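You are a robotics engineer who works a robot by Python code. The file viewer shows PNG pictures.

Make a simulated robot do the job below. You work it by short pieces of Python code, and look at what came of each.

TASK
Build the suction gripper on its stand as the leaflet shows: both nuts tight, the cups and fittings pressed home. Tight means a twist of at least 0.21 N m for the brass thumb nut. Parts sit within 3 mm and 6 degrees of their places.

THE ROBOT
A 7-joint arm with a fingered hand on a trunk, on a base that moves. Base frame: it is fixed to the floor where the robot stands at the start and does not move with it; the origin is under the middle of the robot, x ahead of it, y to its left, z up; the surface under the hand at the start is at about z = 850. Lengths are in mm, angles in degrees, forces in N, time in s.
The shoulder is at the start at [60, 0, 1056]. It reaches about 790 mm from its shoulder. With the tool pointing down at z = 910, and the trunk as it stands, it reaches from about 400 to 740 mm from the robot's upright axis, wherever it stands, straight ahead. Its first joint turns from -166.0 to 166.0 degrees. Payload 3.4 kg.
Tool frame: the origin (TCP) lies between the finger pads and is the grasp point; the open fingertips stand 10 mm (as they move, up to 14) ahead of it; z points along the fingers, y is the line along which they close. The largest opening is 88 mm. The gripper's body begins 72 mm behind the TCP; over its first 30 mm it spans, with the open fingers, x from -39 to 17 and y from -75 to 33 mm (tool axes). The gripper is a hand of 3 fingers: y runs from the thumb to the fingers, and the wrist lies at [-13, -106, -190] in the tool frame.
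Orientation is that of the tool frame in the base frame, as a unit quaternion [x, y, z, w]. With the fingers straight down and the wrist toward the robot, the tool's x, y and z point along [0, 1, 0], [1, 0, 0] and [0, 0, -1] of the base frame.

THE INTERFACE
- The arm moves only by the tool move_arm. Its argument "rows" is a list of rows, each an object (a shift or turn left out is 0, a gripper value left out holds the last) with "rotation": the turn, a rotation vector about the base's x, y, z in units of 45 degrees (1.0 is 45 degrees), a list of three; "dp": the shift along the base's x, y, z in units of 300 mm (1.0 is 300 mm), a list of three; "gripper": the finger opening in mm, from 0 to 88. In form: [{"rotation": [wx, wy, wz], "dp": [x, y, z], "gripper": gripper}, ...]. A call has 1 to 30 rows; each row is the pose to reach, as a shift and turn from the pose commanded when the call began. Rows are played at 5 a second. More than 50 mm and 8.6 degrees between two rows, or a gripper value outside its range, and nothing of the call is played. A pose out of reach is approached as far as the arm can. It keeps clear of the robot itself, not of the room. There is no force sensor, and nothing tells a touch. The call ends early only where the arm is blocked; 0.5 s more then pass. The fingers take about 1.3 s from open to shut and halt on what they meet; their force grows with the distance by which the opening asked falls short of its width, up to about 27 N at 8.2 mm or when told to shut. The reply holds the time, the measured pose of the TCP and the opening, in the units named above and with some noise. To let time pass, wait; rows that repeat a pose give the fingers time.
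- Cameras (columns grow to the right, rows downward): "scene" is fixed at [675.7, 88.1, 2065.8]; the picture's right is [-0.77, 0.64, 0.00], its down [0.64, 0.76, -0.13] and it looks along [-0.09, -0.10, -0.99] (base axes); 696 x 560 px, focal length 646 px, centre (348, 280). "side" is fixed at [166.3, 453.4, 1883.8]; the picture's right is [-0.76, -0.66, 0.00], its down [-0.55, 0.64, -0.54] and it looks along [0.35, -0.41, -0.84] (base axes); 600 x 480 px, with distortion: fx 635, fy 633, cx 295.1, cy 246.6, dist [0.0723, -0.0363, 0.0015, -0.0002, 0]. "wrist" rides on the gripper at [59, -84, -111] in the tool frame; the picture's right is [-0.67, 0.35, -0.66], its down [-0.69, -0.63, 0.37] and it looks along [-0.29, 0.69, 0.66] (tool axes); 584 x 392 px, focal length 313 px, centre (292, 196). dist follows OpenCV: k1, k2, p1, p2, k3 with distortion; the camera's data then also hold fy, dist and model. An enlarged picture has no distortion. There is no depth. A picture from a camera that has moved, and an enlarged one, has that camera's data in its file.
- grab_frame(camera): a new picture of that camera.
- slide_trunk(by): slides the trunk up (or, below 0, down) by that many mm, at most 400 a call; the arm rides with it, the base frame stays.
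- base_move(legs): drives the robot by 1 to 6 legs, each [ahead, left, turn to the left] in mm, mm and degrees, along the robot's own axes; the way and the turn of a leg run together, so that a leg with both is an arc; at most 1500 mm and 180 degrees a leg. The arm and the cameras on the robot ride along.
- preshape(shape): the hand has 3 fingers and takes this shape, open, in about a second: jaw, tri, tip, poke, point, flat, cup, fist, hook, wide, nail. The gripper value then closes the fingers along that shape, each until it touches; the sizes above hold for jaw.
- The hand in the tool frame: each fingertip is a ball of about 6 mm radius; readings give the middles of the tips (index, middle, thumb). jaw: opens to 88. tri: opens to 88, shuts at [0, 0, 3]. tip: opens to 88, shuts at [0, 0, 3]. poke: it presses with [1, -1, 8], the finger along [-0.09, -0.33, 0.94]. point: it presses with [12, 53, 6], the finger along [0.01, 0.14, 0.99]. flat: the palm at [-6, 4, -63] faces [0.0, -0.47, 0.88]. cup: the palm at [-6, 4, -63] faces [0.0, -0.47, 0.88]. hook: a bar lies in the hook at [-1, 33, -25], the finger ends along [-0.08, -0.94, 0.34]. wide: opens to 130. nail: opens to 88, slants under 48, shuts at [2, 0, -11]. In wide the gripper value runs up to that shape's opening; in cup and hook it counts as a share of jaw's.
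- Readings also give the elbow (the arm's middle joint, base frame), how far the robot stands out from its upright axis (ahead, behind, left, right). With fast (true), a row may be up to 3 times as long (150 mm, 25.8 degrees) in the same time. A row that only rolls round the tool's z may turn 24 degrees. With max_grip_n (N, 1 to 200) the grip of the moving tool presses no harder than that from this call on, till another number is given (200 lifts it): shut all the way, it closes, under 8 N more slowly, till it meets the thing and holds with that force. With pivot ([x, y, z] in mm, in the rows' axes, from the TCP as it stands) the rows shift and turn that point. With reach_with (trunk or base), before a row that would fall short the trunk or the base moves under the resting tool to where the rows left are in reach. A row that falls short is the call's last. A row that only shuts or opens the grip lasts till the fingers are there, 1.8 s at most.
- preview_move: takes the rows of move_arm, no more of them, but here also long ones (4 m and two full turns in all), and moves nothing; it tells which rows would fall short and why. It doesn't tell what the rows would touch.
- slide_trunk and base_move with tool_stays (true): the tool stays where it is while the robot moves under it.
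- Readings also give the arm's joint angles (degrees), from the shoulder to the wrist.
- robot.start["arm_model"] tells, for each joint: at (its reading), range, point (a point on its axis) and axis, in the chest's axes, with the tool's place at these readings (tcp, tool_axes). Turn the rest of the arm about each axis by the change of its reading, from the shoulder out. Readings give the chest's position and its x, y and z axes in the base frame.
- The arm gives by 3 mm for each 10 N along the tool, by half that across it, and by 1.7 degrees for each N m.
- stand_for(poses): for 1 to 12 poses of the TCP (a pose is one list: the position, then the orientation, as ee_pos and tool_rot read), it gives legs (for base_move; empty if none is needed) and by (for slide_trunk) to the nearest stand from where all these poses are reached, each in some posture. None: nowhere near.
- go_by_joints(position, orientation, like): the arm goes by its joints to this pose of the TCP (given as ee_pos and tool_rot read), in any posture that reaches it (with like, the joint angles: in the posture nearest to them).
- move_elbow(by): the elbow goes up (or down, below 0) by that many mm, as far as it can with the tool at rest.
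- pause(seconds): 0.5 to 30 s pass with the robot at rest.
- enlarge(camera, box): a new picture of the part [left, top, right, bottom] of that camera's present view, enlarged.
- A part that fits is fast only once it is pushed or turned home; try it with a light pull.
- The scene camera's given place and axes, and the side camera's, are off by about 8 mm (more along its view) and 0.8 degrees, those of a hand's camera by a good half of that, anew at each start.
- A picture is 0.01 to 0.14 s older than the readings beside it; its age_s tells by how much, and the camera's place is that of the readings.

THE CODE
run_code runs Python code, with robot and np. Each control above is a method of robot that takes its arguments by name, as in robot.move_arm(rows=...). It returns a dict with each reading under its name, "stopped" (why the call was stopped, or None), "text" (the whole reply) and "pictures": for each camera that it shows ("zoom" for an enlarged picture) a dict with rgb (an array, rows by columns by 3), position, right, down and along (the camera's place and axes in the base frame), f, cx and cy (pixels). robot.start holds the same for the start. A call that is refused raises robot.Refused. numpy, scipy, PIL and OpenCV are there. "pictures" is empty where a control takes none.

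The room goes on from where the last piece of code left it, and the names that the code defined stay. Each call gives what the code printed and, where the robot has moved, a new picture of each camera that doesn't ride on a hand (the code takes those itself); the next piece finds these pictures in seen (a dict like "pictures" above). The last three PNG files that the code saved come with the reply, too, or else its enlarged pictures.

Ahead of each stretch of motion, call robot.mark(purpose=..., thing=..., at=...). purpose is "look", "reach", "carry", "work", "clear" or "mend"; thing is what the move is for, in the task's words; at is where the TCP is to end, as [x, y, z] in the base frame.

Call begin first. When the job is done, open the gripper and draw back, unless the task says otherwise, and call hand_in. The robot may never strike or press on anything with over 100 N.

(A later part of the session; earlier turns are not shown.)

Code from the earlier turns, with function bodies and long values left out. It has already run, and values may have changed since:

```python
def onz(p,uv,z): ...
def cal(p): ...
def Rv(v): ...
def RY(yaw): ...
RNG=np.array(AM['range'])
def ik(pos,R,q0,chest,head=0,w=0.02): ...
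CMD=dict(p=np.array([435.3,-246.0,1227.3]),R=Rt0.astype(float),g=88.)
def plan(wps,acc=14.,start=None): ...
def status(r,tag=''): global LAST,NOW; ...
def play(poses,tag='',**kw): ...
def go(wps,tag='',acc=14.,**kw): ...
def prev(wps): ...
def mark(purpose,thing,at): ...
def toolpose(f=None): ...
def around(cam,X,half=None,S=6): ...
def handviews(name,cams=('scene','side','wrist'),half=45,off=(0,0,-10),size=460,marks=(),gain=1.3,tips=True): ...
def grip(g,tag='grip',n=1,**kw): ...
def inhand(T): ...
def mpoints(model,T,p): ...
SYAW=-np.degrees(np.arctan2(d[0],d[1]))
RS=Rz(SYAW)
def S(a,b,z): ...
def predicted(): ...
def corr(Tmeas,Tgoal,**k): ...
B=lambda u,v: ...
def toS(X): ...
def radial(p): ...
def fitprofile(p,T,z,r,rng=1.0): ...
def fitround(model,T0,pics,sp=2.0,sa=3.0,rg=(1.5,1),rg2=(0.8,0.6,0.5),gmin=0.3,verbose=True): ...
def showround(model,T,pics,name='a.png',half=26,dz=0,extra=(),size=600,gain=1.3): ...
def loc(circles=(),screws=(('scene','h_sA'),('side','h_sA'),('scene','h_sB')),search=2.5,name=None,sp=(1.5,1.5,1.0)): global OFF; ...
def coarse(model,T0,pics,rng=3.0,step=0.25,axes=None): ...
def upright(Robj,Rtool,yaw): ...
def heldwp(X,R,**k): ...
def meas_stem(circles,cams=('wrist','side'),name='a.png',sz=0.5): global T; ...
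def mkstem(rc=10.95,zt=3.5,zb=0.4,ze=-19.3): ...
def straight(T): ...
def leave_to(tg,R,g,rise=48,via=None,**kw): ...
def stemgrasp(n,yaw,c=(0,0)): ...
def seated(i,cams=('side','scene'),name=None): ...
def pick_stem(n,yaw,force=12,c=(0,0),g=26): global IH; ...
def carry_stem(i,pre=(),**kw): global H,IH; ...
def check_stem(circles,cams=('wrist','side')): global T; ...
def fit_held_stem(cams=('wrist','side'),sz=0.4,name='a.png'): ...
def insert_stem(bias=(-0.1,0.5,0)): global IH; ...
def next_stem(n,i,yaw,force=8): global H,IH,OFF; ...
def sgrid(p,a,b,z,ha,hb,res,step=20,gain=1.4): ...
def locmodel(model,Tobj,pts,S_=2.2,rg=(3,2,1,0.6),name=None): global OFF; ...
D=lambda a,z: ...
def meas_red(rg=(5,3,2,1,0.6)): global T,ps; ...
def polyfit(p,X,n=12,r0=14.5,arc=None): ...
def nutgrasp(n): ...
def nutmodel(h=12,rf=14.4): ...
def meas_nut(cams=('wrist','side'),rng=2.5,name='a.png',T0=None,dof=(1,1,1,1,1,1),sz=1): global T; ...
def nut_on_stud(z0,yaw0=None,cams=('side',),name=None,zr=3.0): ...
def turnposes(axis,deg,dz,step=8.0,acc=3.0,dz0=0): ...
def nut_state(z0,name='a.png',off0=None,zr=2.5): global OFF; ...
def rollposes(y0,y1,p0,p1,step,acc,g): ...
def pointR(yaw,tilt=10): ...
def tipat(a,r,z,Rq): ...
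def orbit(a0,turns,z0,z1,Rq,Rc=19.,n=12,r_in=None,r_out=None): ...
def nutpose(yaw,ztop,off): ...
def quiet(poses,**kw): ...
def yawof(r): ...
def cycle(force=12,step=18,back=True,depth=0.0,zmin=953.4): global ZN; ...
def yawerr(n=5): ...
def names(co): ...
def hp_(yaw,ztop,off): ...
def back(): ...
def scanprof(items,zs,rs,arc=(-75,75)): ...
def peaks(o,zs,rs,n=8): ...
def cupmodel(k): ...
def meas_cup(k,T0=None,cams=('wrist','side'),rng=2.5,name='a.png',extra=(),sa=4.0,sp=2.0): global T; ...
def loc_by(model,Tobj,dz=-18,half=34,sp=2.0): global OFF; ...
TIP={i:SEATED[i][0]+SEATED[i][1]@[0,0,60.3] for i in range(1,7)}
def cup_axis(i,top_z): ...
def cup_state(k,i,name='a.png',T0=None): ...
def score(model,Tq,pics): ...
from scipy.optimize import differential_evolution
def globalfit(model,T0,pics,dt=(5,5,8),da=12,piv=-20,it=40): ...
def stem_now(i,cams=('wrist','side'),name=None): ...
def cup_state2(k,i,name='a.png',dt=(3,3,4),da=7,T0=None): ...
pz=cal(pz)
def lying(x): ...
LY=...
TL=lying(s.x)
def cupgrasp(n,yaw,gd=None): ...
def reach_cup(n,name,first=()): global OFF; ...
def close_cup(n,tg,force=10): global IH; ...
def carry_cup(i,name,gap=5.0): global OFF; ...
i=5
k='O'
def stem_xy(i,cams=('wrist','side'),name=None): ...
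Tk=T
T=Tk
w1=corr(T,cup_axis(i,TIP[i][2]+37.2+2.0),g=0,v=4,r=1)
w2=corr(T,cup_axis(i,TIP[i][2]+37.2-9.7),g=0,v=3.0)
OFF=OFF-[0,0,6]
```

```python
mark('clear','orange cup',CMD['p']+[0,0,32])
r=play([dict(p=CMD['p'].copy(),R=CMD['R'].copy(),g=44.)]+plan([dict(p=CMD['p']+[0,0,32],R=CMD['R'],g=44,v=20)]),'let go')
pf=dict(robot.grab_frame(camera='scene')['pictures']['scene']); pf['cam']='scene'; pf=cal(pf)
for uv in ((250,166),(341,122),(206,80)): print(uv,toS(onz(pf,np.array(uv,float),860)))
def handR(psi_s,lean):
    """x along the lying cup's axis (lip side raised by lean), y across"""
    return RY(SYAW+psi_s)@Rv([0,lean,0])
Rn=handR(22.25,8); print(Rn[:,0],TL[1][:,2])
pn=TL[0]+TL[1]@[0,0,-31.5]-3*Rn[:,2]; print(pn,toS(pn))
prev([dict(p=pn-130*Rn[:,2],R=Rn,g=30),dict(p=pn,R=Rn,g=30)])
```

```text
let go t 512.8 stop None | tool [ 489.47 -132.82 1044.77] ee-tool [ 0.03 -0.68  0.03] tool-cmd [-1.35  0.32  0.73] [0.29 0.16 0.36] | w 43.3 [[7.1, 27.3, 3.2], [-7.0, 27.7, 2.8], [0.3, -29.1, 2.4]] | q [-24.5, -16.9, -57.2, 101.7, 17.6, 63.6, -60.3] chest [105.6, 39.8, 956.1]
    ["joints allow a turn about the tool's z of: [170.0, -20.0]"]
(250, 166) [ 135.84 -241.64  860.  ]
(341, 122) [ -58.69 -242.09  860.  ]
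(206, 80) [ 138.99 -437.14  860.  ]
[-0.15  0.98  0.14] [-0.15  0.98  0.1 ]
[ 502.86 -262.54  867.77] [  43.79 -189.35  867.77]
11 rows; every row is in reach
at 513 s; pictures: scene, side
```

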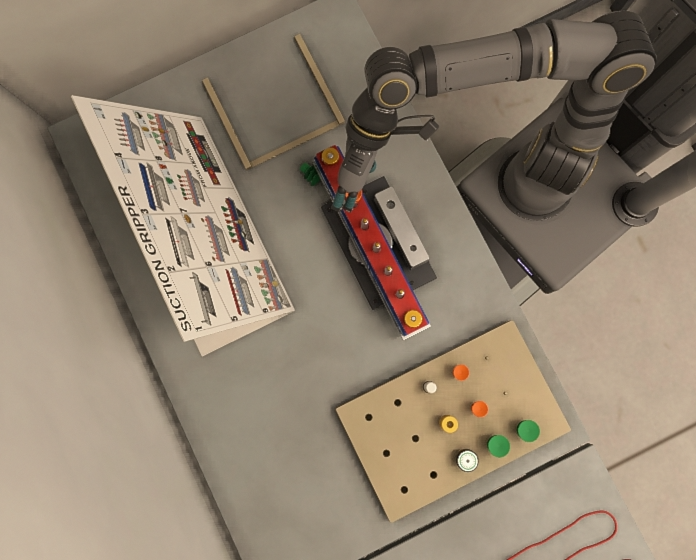

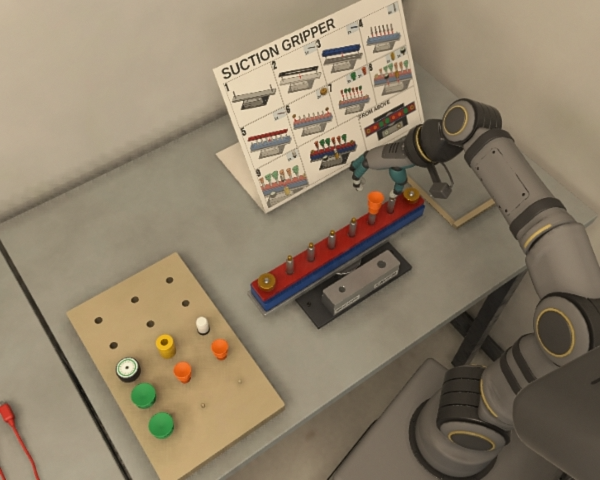

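```python
mark('mend','green cup (pinch its neck to draw it from under the bar)',pn)
r=robot.preshape(shape='tip'); CMD['g']=88; status(r,'tip')
OFF=np.array([-0.8,0.3,0.6])
pa=pn-150*Rn[:,2]-OFF; pb=pn-62*Rn[:,2]-OFF
r=go([dict(p=pa+[0,0,22],R=Rn,g=34,v=34,r=22),dict(p=pb,R=Rn,g=30,v=22)],'above neck')
ims=loc([],search=3,sp=(2,2,2),name='b.png')
P,_=mpoints(LY,TL,pz)
handviews('c.png',half=75,off=(0,0,25),size=620,marks=[('pts',TL[0]+P@TL[1].T,0,(0,255,255))])
```

```text
tip t 513.7 stop None | tool [ 489.61 -132.9  1044.8 ] ee-tool [ 0.09 -0.8   0.1 ] tool-cmd [-1.21  0.24  0.77] [0.3  0.14 0.36] | w 87.0 [[1.4, 49.3, 1.6], [-7.4, -2.9, -37.2], [0.5, -50.4, 1.8]] | q [-24.6, -16.8, -57.3, 101.7, 17.6, 63.6, -60.3] chest [105.6, 39.8, 956.1]
above neck t 516.9 stop None | tool [ 503.67 -271.76  929.28] ee-tool [ 0.43  0.06 -1.08] tool-cmd [-1.26 -0.39  0.7 ] [ 0.35 -0.12  0.36] | w 28.1 [[-0.1, 20.9, 3.0], [-7.1, -3.2, -39.4], [-0.4, -20.9, 3.3]] | q [13.3, 37.3, -62.6, 85.5, 71.1, 85.0, -90.4] chest [106.0, 39.6, 956.3]
    ["joints allow a turn about the tool's z of: [170.0, -50.0]"]
loc off [-0.77  0.51 -0.51] n 3 res [0.02, 0.05, 0.02] sd [0.18 0.32 0.56]
at 517 s; pictures: scene, side, b.png, c.png
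```

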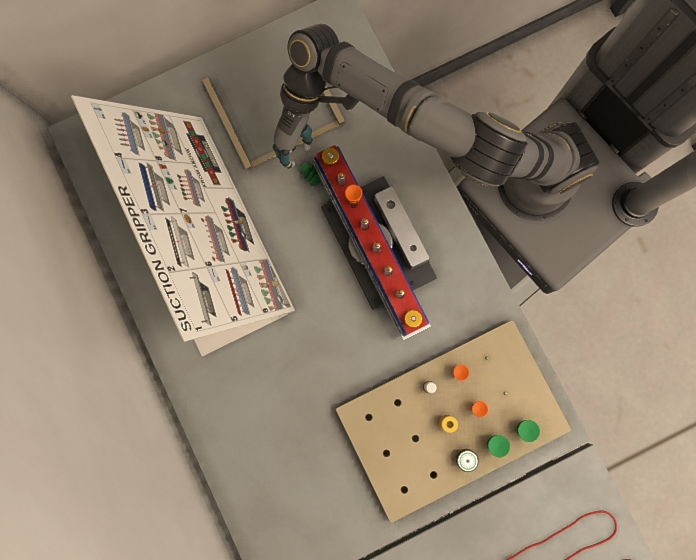

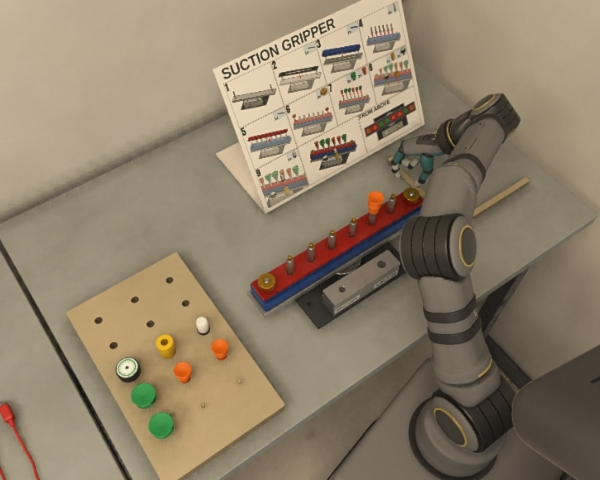

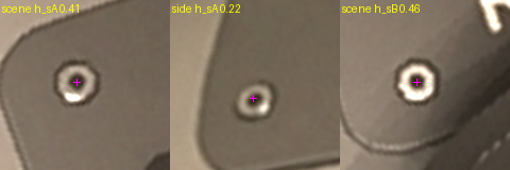

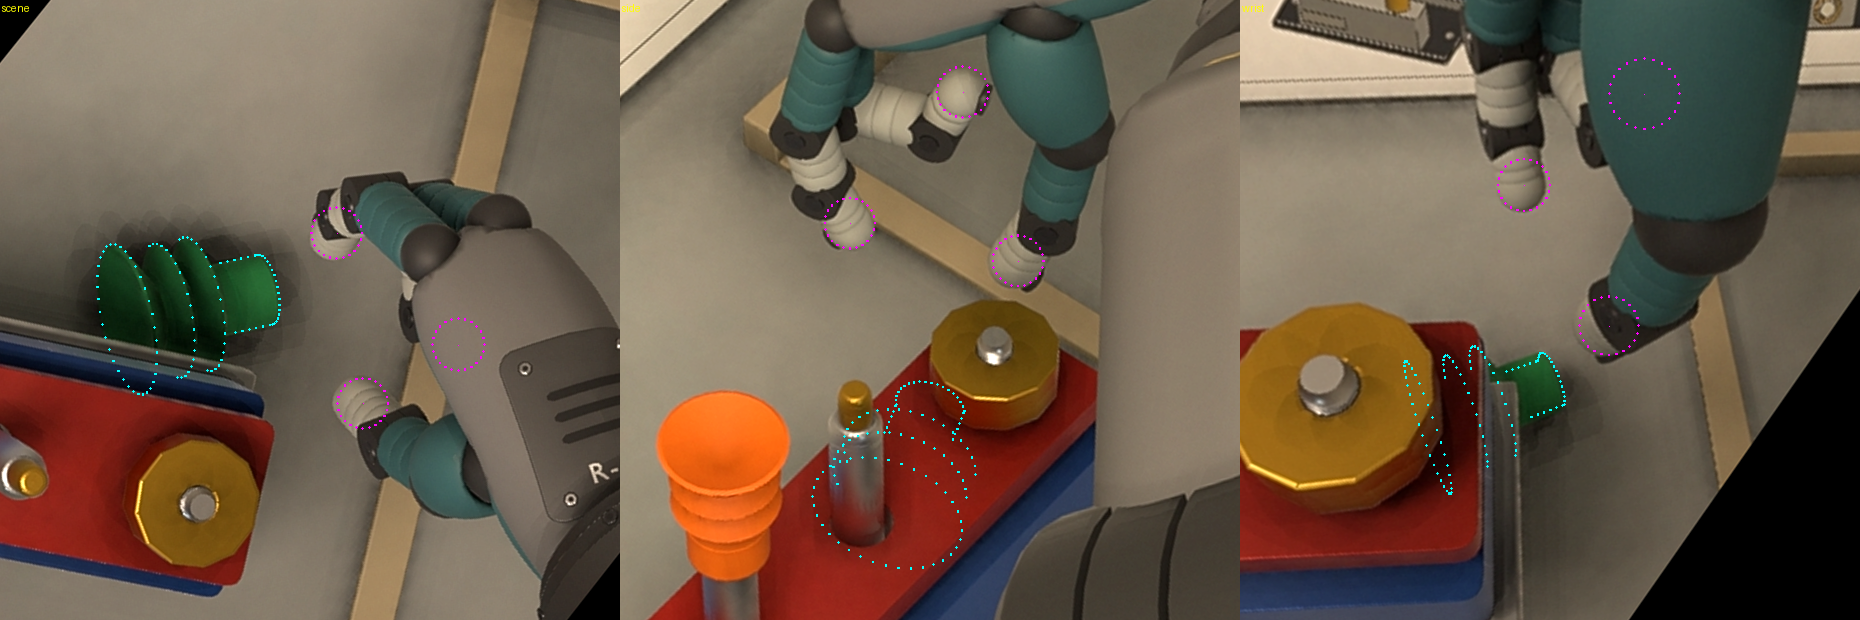

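```python
r=go([dict(p=pn-OFF-14*Rn[:,2],R=Rn,g=30,v=16,r=4),dict(p=pn-OFF+[0,0,-0.3],R=Rn,g=30,v=6)],'to neck')
ims=loc([],search=3,sp=(2,2,2)); e=pn-toolpose()[0]; print('error',e,Rn.T@e)
handviews('c.png',half=55,off=(0,0,-10),size=620,marks=[('pts',TL[0]+P@TL[1].T,0,(0,255,255))])
```

```text
to neck t 518.9 stop None | tool [ 501.73 -262.91  868.36] ee-tool [ 0.67 -1.39 -0.56] tool-cmd [-1.9   0.14  0.37] [ 0.32 -0.16  0.49] | w 28.1 [[0.2, 21.3, 4.1], [-7.3, -2.7, -39.1], [-0.4, -20.9, 3.3]] | q [12.2, 40.3, -60.2, 93.7, 75.1, 79.3, -98.0] chest [106.0, 39.6, 955.8]
    ["joints allow a turn about the tool's z of: [180.0, -70.0]"]
loc off [-1.02  1.06 -0.43] n 3 res [0.02, 0.03, 0.05] sd [0.18 0.31 0.59]
error [ 0.25 -0.55  0.22] [-0.54  0.17 -0.3 ]
at 519 s; pictures: scene, side, c.png
```

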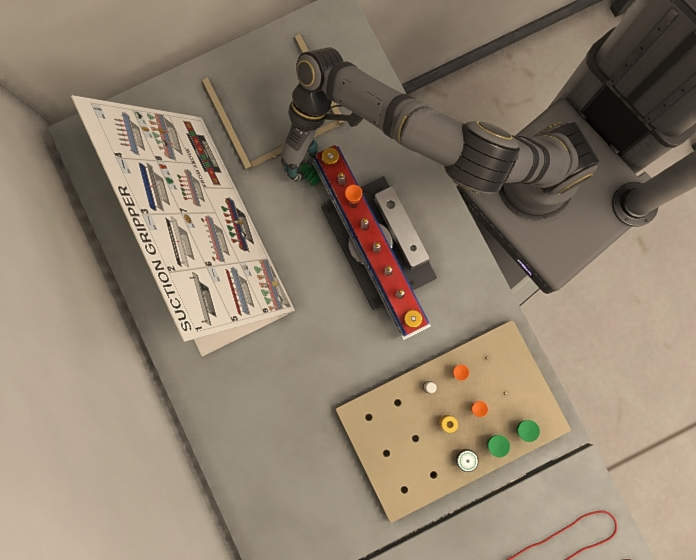

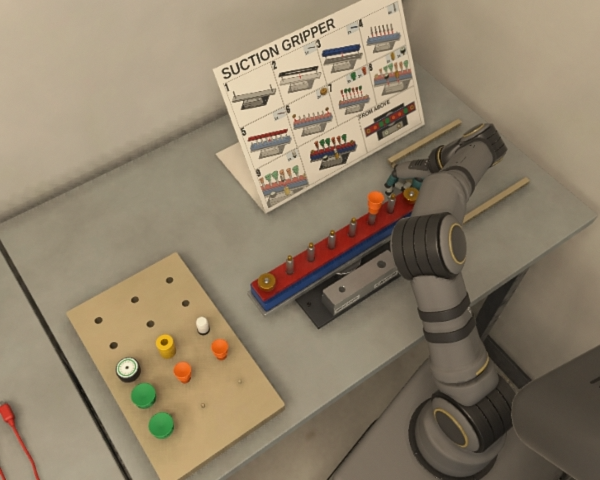

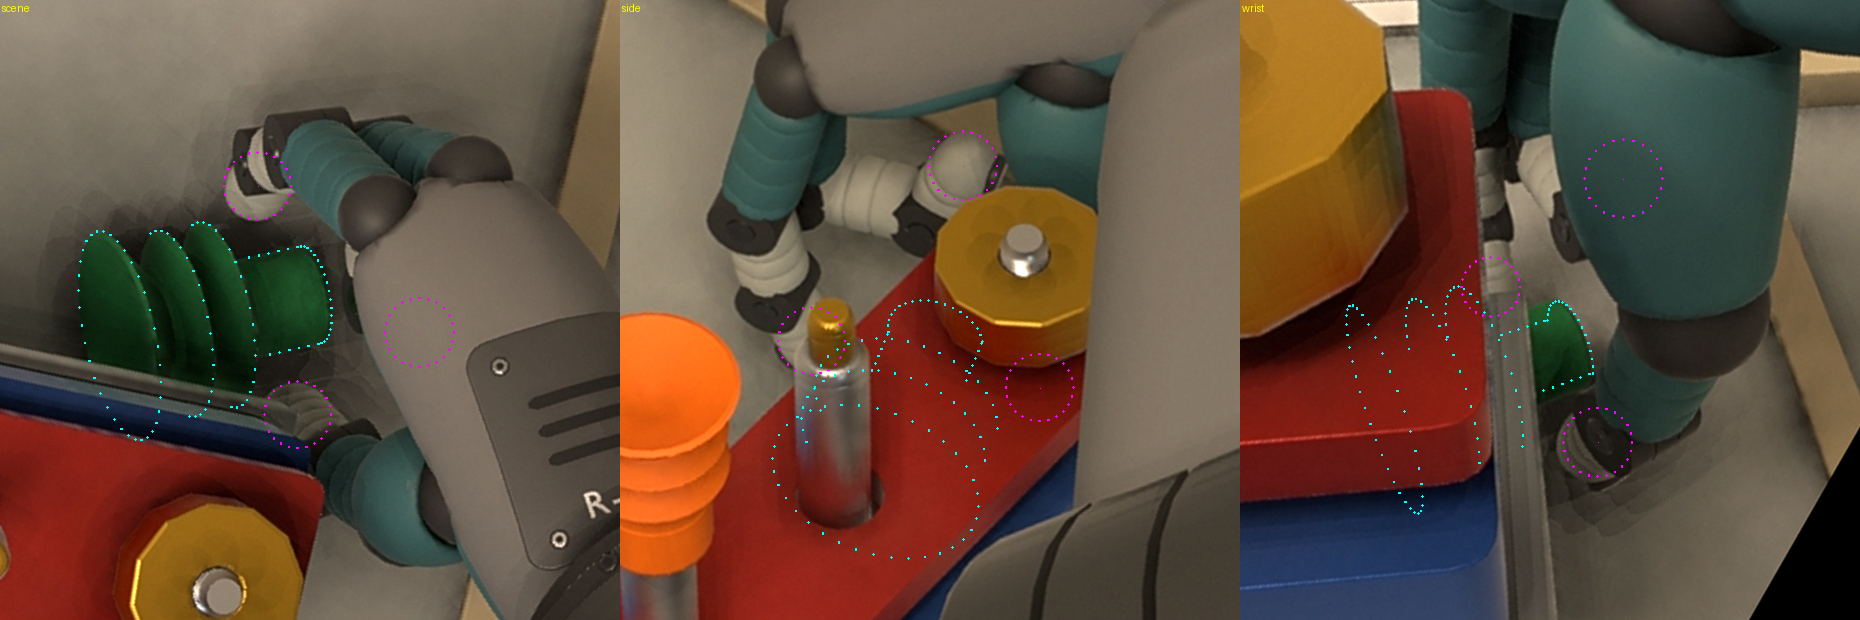

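```python
r=grip(0,'pinch',max_grip_n=6)
if 9<r['width']<21:
    pe=S(115.8,-197.5,CMD['p'][2]+0.3)
    mark('mend','green cup (draw it into the open)',pe)
    r=go([dict(p=pe,R=handR(40,8),g=0,v=10)],'draw')
    ims=loc([],search=3,sp=(2,2,2))
    handviews('c.png',half=60,off=(15,0,0),size=620)
```

```text
pinch t 520.2 stop None | tool [ 501.5  -263.19  868.23] ee-tool [ 0.7  -1.31 -0.63] tool-cmd [-2.13 -0.14  0.24] [ 0.35 -0.15  0.48] | w 10.9 [[0.0, 12.6, 4.5], [-7.6, -3.2, -43.8], [-0.2, -11.8, 3.3]] | q [12.3, 40.3, -60.2, 93.6, 75.1, 79.3, -98.1] chest [106.0, 39.6, 955.8]
    ["joints allow a turn about the tool's z of: [180.0, -70.0]"]
draw t 523.3 stop None | tool [ 569.6  -288.57  867.33] ee-tool [ 0.8  -0.03 -0.13] tool-cmd [-1.28 -1.03 -0.95] [0.28 0.27 0.43] | w 12.2 [[0.8, 13.0, 2.6], [-7.3, -2.2, -48.6], [1.5, -11.8, 3.6]] | q [28.1, 57.2, -49.3, 56.7, 76.3, 92.1, -94.1] chest [106.1, 39.4, 955.8]
    ["joints allow a turn about the tool's z of: [160.0, -20.0]"]
loc off [-0.87  0.48 -1.29] n 3 res [0.04, 0.05, 0.02] sd [0.18 0.33 0.6 ]
at 523 s; pictures: scene, side, c.png
```

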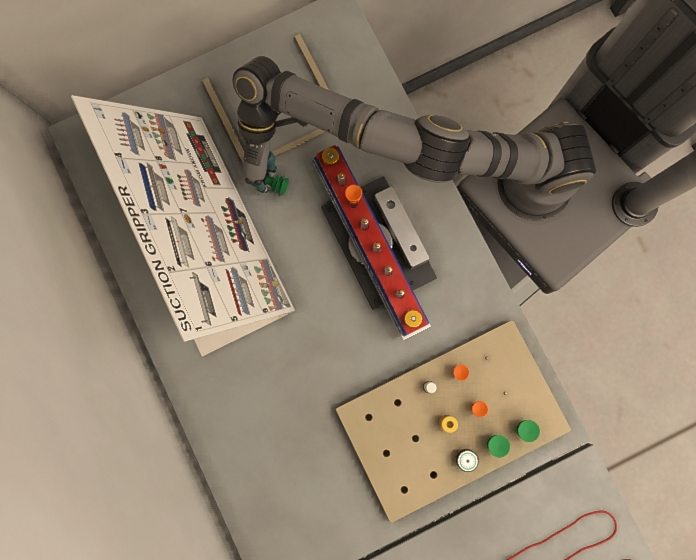

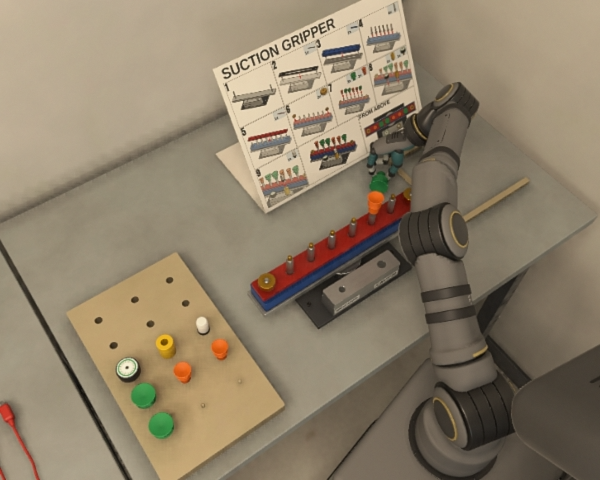

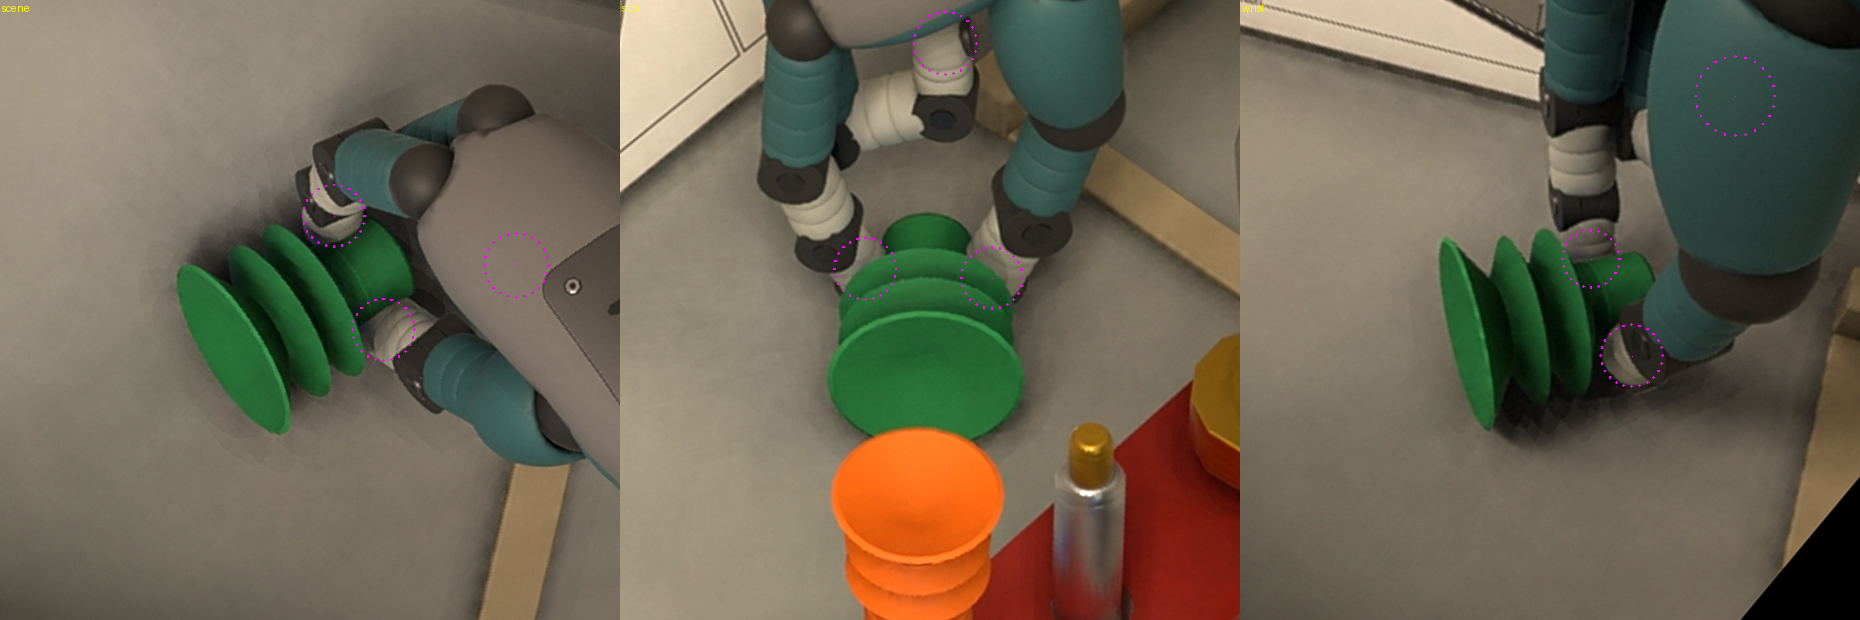

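```python
print(LAST['elbow'])
t_,R_=toolpose(); u_=R_[:,0]*[1,1,0]; u_/=np.linalg.norm(u_)
mark('mend','green cup (grip it anew across the ribs)',t_+18*u_+[0,0,2])
r=play([dict(p=CMD['p'].copy(),R=CMD['R'].copy(),g=32.)]+plan([dict(p=CMD['p']+[0,0,34],R=CMD['R'],g=32,v=18,r=10),dict(p=CMD['p']+[0,0,44]+12*u_,R=CMD['R'],g=32,v=18)]),'let go')
r=robot.preshape(shape='tri'); CMD['g']=88; status(r,'tri'); print(r['elbow'])
ims=loc([],search=3,sp=(2,2,2))
X0=t_+31*u_; y0=np.degrees(np.arctan2(u_[1],u_[0]))
pl=[around(c,X0-15*u_,half=36) for c in ('scene','wrist','side')]
s=differential_evolution(lambda x:-score(LY,lying(x),pl),[(X0[0]-9,X0[0]+9),(X0[1]-9,X0[1]+9),(y0-15,y0+15)],seed=1,popsize=25,maxiter=50,tol=1e-5,polish=False)
TL=lying(s.x); print(s.x,'lip',toS(TL[0]),'psi_s',s.x[2]-90-SYAW)
showround(LY,TL,pl,'a.png',half=45,dz=0,size=560)
```

```text
[354.6, -92.4, 1079.1]
let go t 525.8 stop None | tool [ 563.52 -278.27  912.12] ee-tool [ 1.48 -1.03  0.08] tool-cmd [-1.97 -1.44 -0.16] [0.3  0.21 0.29] | w 33.0 [[0.0, 22.4, 2.9], [-7.6, -3.5, -40.3], [0.7, -21.9, 2.1]] | q [26.1, 52.9, -52.5, 56.9, 75.8, 95.8, -91.2] chest [106.1, 39.5, 956.3]
    ["joints allow a turn about the tool's z of: [160.0, -20.0]"]
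tri t 526.7 stop None | tool [ 563.47 -278.36  912.29] ee-tool [ 1.53 -1.04  0.01] tool-cmd [-2.01 -1.53  0.  ] [0.32 0.23 0.32] | w 81.6 [[5.3, 48.2, 2.9], [-8.0, 45.4, 4.2], [-0.1, -49.9, 0.0]] | q [26.2, 52.9, -52.5, 56.9, 75.8, 95.9, -91.2] chest [106.1, 39.4, 956.3]
[351.6, -83.7, 1097.3]
loc off [-0.45 -0.78 -0.43] n 3 res [0.05, 0.04, 0.07] sd [0.18 0.32 0.58]
[ 557.69 -258.55  113.63] lip [  96.11 -172.46  868.1 ] psi_s 37.35129708112851
at 527 s; pictures: scene, side, a.png
```

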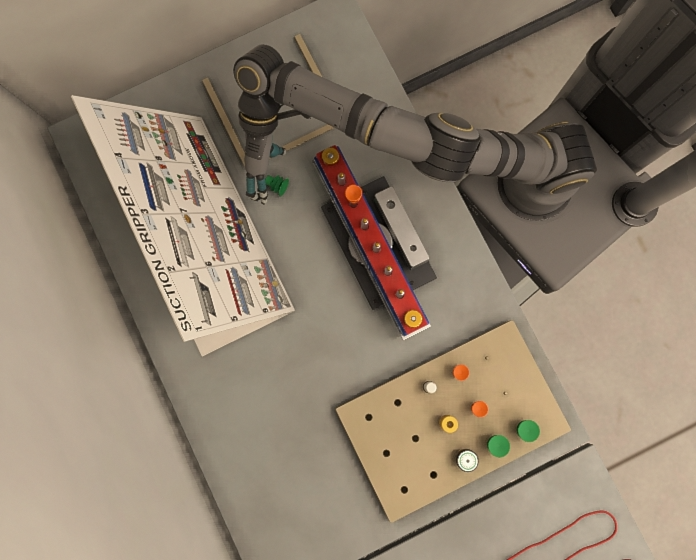

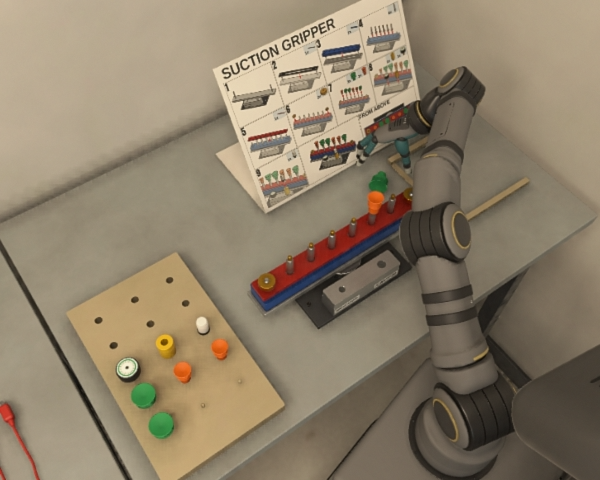

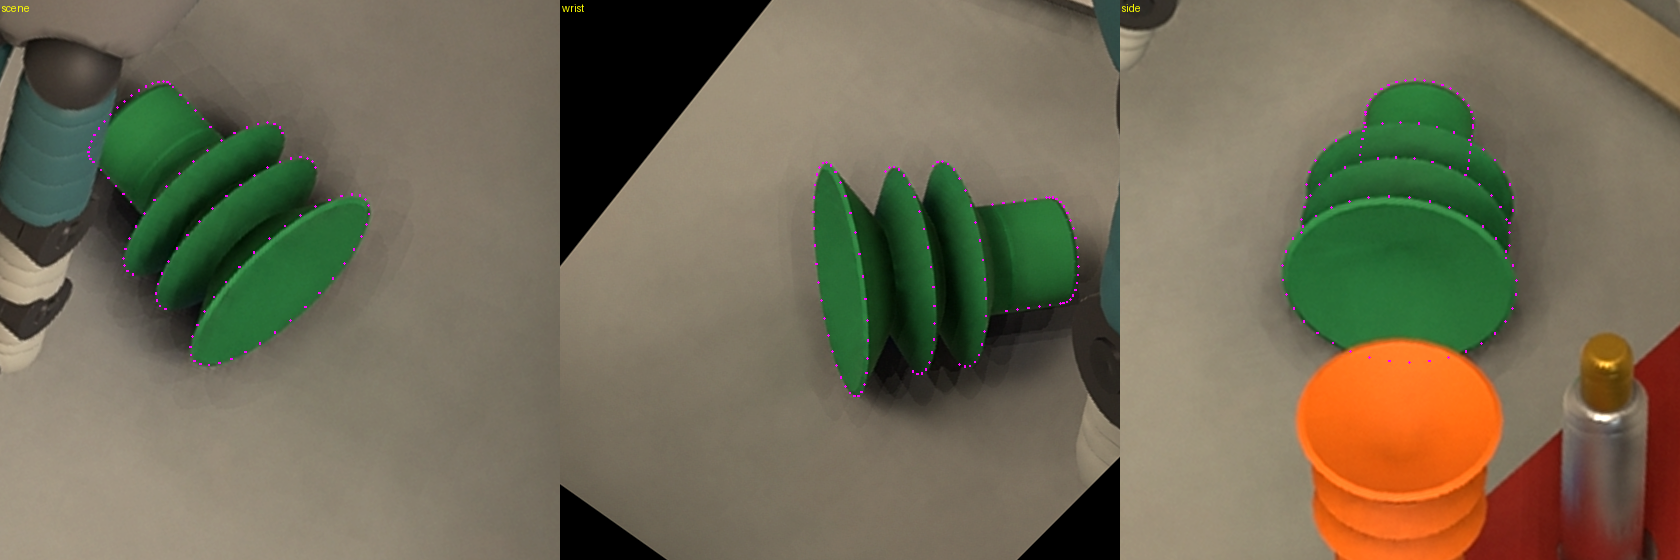

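```python
psi=s.x[2]-90-SYAW; R2=handR(psi,6); AX=-11.5
pg=TL[0]+TL[1]@[0,0,AX]-R2@np.array([0,-0.5,1.8]); print(pg,toS(pg))
def sideR(beta):
    d=RS@np.array([np.sin(np.radians(beta)),np.cos(np.radians(beta)),0]); x=np.array([0,0,1.]); return np.stack([x,np.cross(d,x),d],1)
ch=np.array(LAST['chest position']); q0=np.array(LAST['joint angles'])
def follow(ps_,q):
    out=[]
    for q_ in ps_:
        q,e=ik(q_['p'],q_['R'],q,ch); out.append((q,e))
    return out
for beta in (-37,-20,0,15):
    Rh=sideR(beta); ph=TIP[6]+[0,0,37.2+AX+5]-Rh@np.array([0,-0.5,1.8])
    wps=[dict(p=CMD['p']+[0,0,60],R=CMD['R'],g=0,v=30,r=25),dict(p=ph+[0,0,20]-30*Rh[:,2],R=Rh,g=0,v=35,r=12),dict(p=ph,R=Rh,g=0),dict(p=ph+[0,0,-20],R=Rh,g=0)]
    prev(wps); o=follow(plan(wps),q0); print(beta,np.round(o[-1][0]),round(max(e for _,e in o),2))
print(RNG)
```

```text
[ 562.81 -269.    868.68] [ 103.56 -181.4   868.68]
21 rows; would fall short: row 7, 8, 9, 10, 11, 12, 13, 14, 15, 16, 17, 18 (row 7: joint 6 at its end (1 is at the shoulder); short by 8.0 mm and 6.0 degrees; another posture of the arm reaches the last pose; with reach_with the robot looks for a place from which the rows are in reach)
-37 [ 90.  88.  93.  63.   1. 104.   4.] 18.42
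21 rows; every row is in reach
-20 [ 69.  42.  11.  82.  67. 111. -36.] 0.02
22 rows; every row is in reach
0 [ 43.  32. -28. 102.  89. 112. -44.] 0.0
23 rows; every row is in reach
15 [ 29.  26. -44. 117.  99. 106. -46.] 0.0
[[-164.  164.]
 [ -84.  118.]
 [-147.  147.]
 [   2.  147.]
 [-164.  164.]
 [-115.  115.]
 [-172.  172.]]
at 527 s; pictures: scene, side
```

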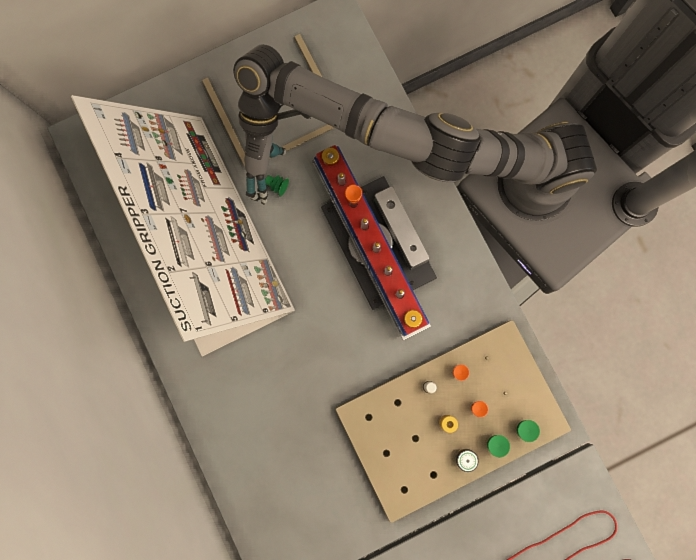

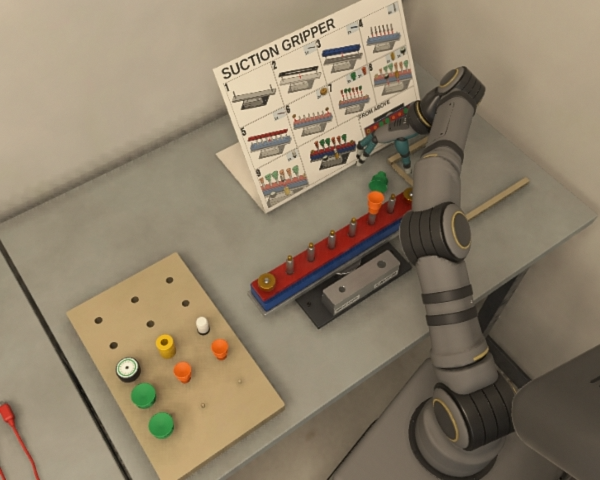

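```python
AX=-10.6; pg=TL[0]+TL[1]@[0,0,AX]-R2@np.array([0,-0.5,1.8])
r=go([dict(p=pg-OFF-24*R2[:,2],R=R2,g=54,v=10,r=5),dict(p=pg-OFF,R=R2,g=54,v=7)],'to cup')
ims=loc([],search=3,sp=(2,2,2)); e=pg-toolpose()[0]; print('error',e,R2.T@e)
P,_=mpoints(LY,TL,pz)
handviews('c.png',half=55,off=(0,0,-10),size=620)
```

```text
to cup t 528.6 stop None | tool [ 560.9  -266.69  870.45] ee-tool [ 0.9  -1.71 -0.85] tool-cmd [-2.    0.71  1.23] [0.62 0.   0.54] | w 55.1 [[6.4, 31.7, 3.5], [-6.8, 32.5, 3.1], [0.1, -33.2, 3.4]] | q [20.1, 50.4, -52.4, 71.5, 75.6, 86.8, -98.4] chest [106.1, 39.5, 956.3]
    ["joints allow a turn about the tool's z of: [170.0, -40.0]"]
loc off [-1.01  0.8  -0.58] n 3 res [0.03, 0.02, 0.08] sd [0.18 0.32 0.59]
error [ 0.56 -1.58  0.15] [-1.65 -0.12 -0.32]
at 529 s; pictures: scene, side, c.png
```

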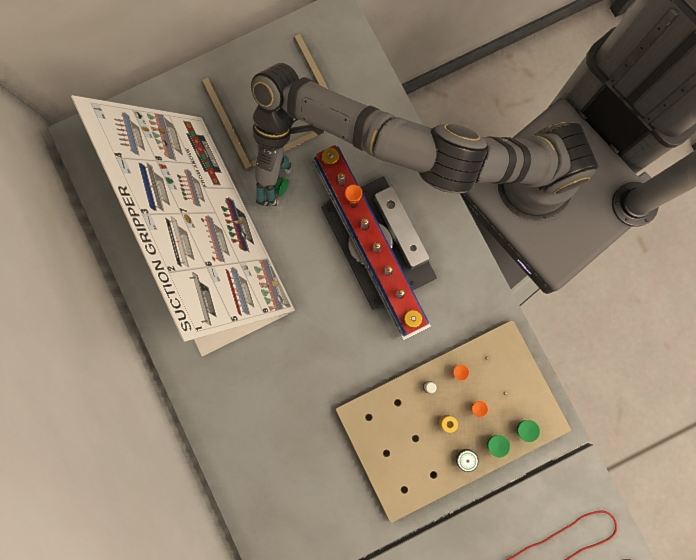

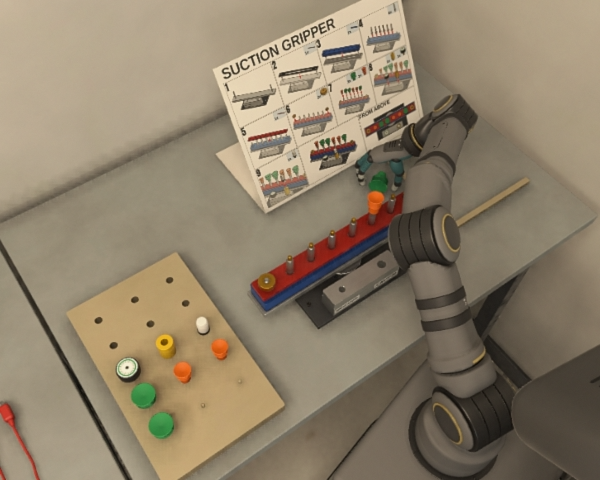

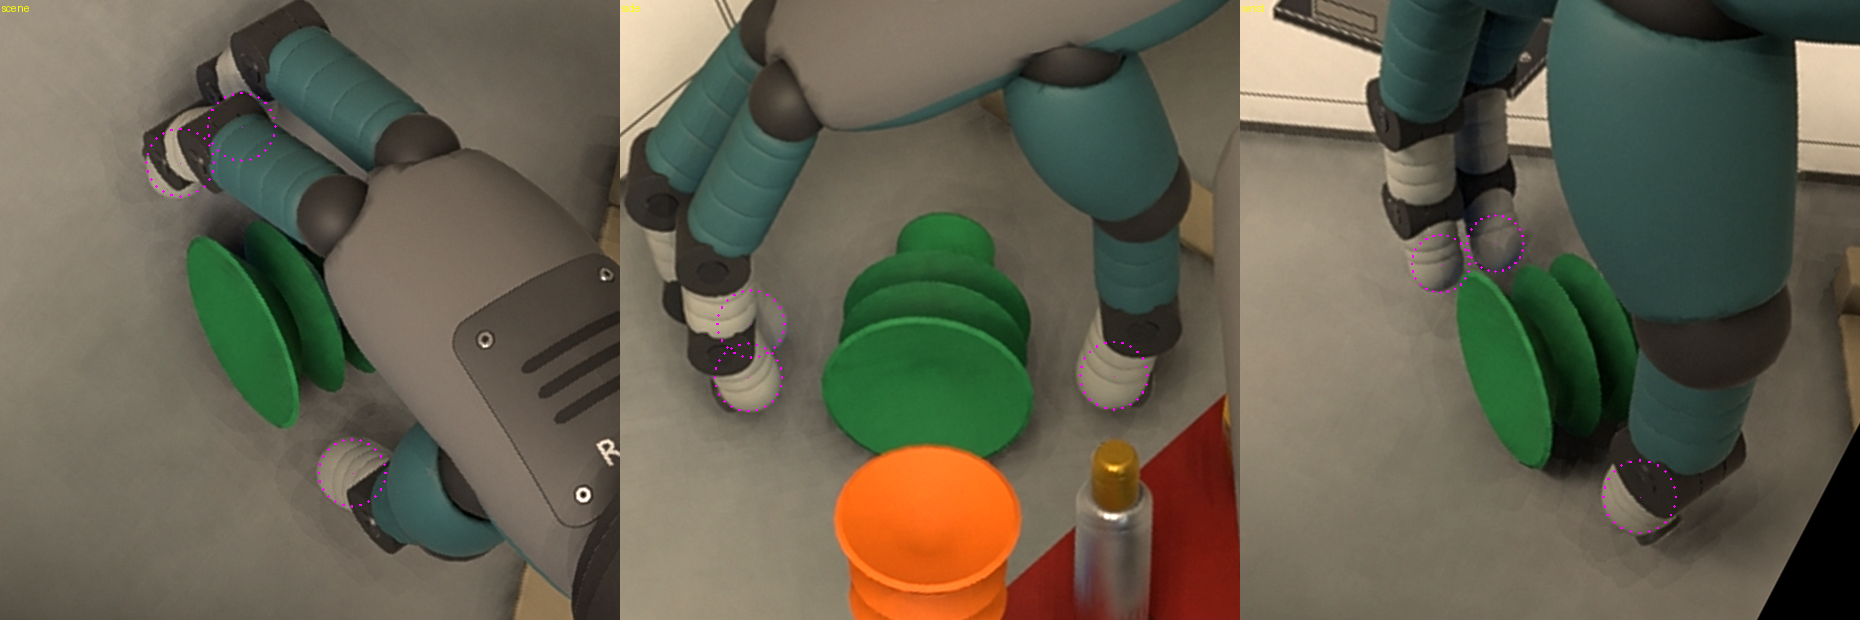

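```python
pp=CMD['p']+e*1.1
r=play([dict(p=pp,R=CMD['R'].copy(),g=54.),dict(p=pp,R=CMD['R'].copy(),g=0.)],'close',max_grip_n=7)
ims=loc([],search=3,sp=(2,2,2))
def anyfit(T0,cams=('wrist','side','scene'),dt=3,da=8,name='a.png'):
    global T
    pics=[around(c,T0[0]+T0[1]@[0,0,-18],half=36) for c in cams]
    def mk(x):
        R_=T0[1]@Rv([x[3],x[4],0]); return T0[0]+T0[1]@[0,0,-12]+x[:3]-R_@[0,0,-12],R_
    s_=differential_evolution(lambda x:-score(LY,mk(x),pics),[(-dt,dt)]*3+[(-da,da)]*2,seed=1,popsize=14,maxiter=40,tol=1e-4,polish=False)
    T=fitround(LY,mk(s_.x),pics,sp=1,sa=2,rg=(0.8,),rg2=(0.7,0.5))
    showround(LY,T,pics,name,half=42,dz=-8,size=560,extra=[('circ',TIP[6]+[0,0,-10],6.0,(0,255,255))]); ih=inhand(T)
    print('in hand: mid',ih[0]+ih[1]@[0,0,AX],'axis',ih[1][:,2],'| bottom-tip',T[0]+T[1]@[0,0,-37.2]-TIP[6],'tilt',np.degrees(T[1][:2,2]))
anyfit(TL); IH=inhand(T)
```

```text
close t 530.6 stop None | tool [ 562.14 -270.52  869.18] ee-tool [0.06 1.12 1.32] tool-cmd [-1.38 -1.38 -0.19] [ 0.51 -0.07  0.47] | w 27.6 [[7.1, 15.9, 2.8], [-7.0, 17.9, 2.8], [0.5, -22.8, 1.3]] | q [20.6, 50.7, -52.2, 70.6, 75.7, 87.0, -98.2] chest [106.1, 39.5, 956.3]
    ["joints allow a turn about the tool's z of: [170.0, -40.0]"]
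loc off [-0.9   0.26 -0.45] n 3 res [0.01, 0.02, 0.01] sd [0.18 0.32 0.59]
  fit [('wrist', 86, 80), ('side', 100, 96), ('scene', 82, 74)] t [ 554.7  -258.38  870.5 ] yaw,rx,ry [-155.79   81.37    3.29] sd [0.02 0.03 0.02 0.06 0.05]
in hand: mid [ 2.35 -2.3   0.27] axis [ 1.   -0.06 -0.04] | bottom-tip [  91.98 -114.12 -124.14] tilt [-26.19  50.23]
at 531 s; pictures: scene, side, a.png
```

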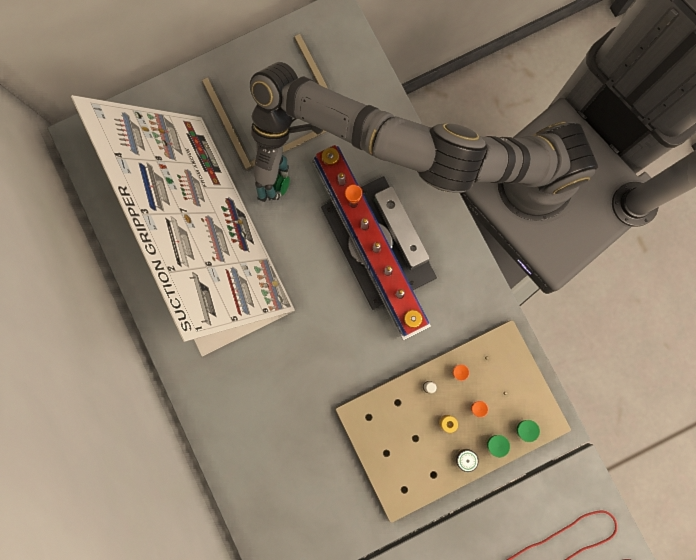

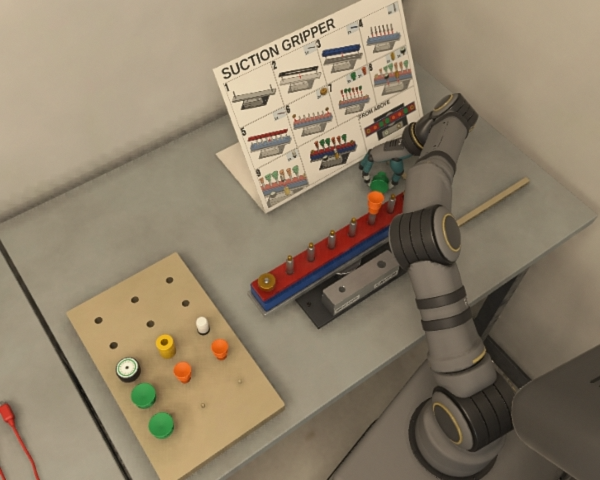

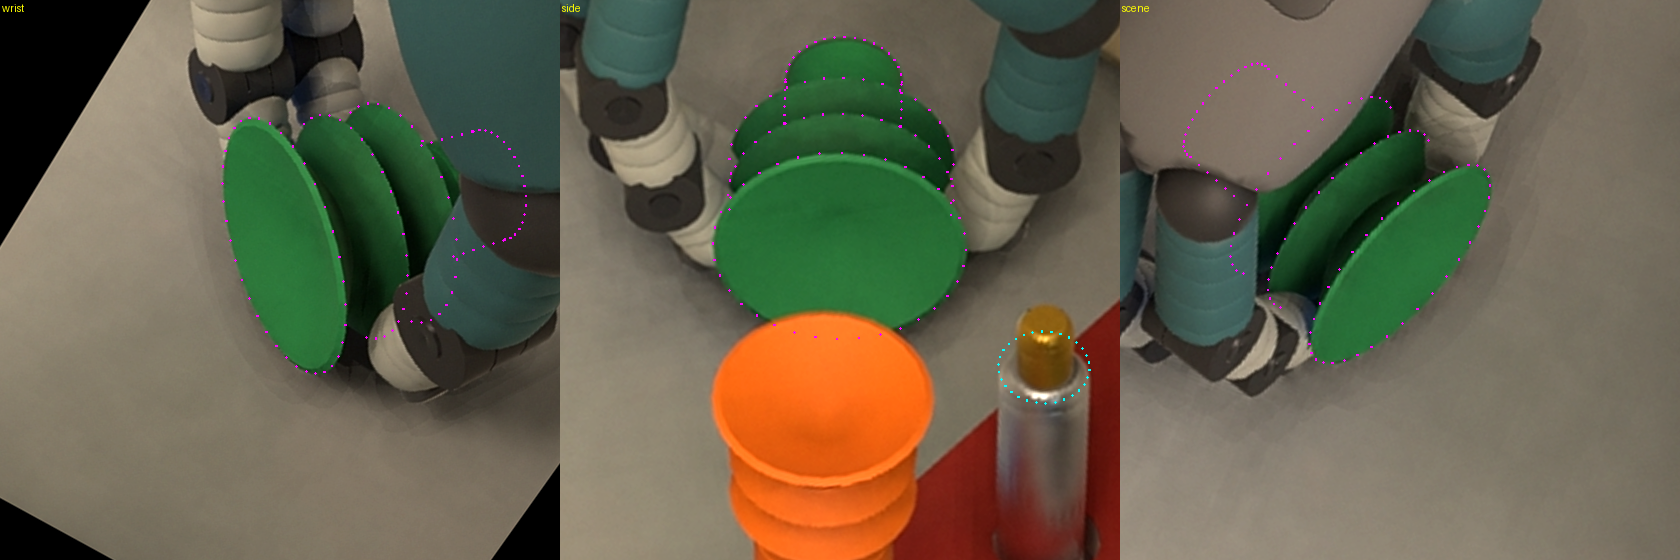

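```python
mark('carry','green cup (onto the rightmost stem)',TIP[6]+[0,0,14])
r=go([dict(p=CMD['p']+[0,0,40],R=CMD['R'],g=0,v=14)],'lift')
ims=loc([],search=3,sp=(2,2,2)); anyfit(predicted(),dt=4,da=12); IH=inhand(T)
```

```text
lift t 531.9 stop None | tool [ 560.23 -271.7   910.2 ] ee-tool [ 1.77  0.7  -0.1 ] tool-cmd [-3.28 -2.56  0.83] [ 0.46 -0.08  0.32] | w 27.3 [[7.1, 15.9, 2.8], [-6.9, 17.2, 2.5], [0.5, -22.8, 1.3]] | q [20.8, 48.9, -54.8, 66.6, 75.2, 91.2, -94.0] chest [104.9, 39.6, 957.0]
    ["joints allow a turn about the tool's z of: [170.0, -30.0]"]
loc off [-1.53 -0.66 -0.83] n 3 res [0.1, 0.1, 0.09] sd [0.18 0.32 0.58]
  fit [('wrist', 83, 61), ('side', 105, 100), ('scene', 80, 70)] t [ 554.33 -258.96  910.62] yaw,rx,ry [-155.7    81.11    3.74] sd [0.02 0.04 0.03 0.07 0.06]
in hand: mid [ 2.6  -1.83 -0.16] axis [ 1.   -0.07 -0.04] | bottom-tip [  91.91 -114.52  -84.19] tilt [-26.65  49.94]
at 532 s; pictures: scene, side, a.png
```

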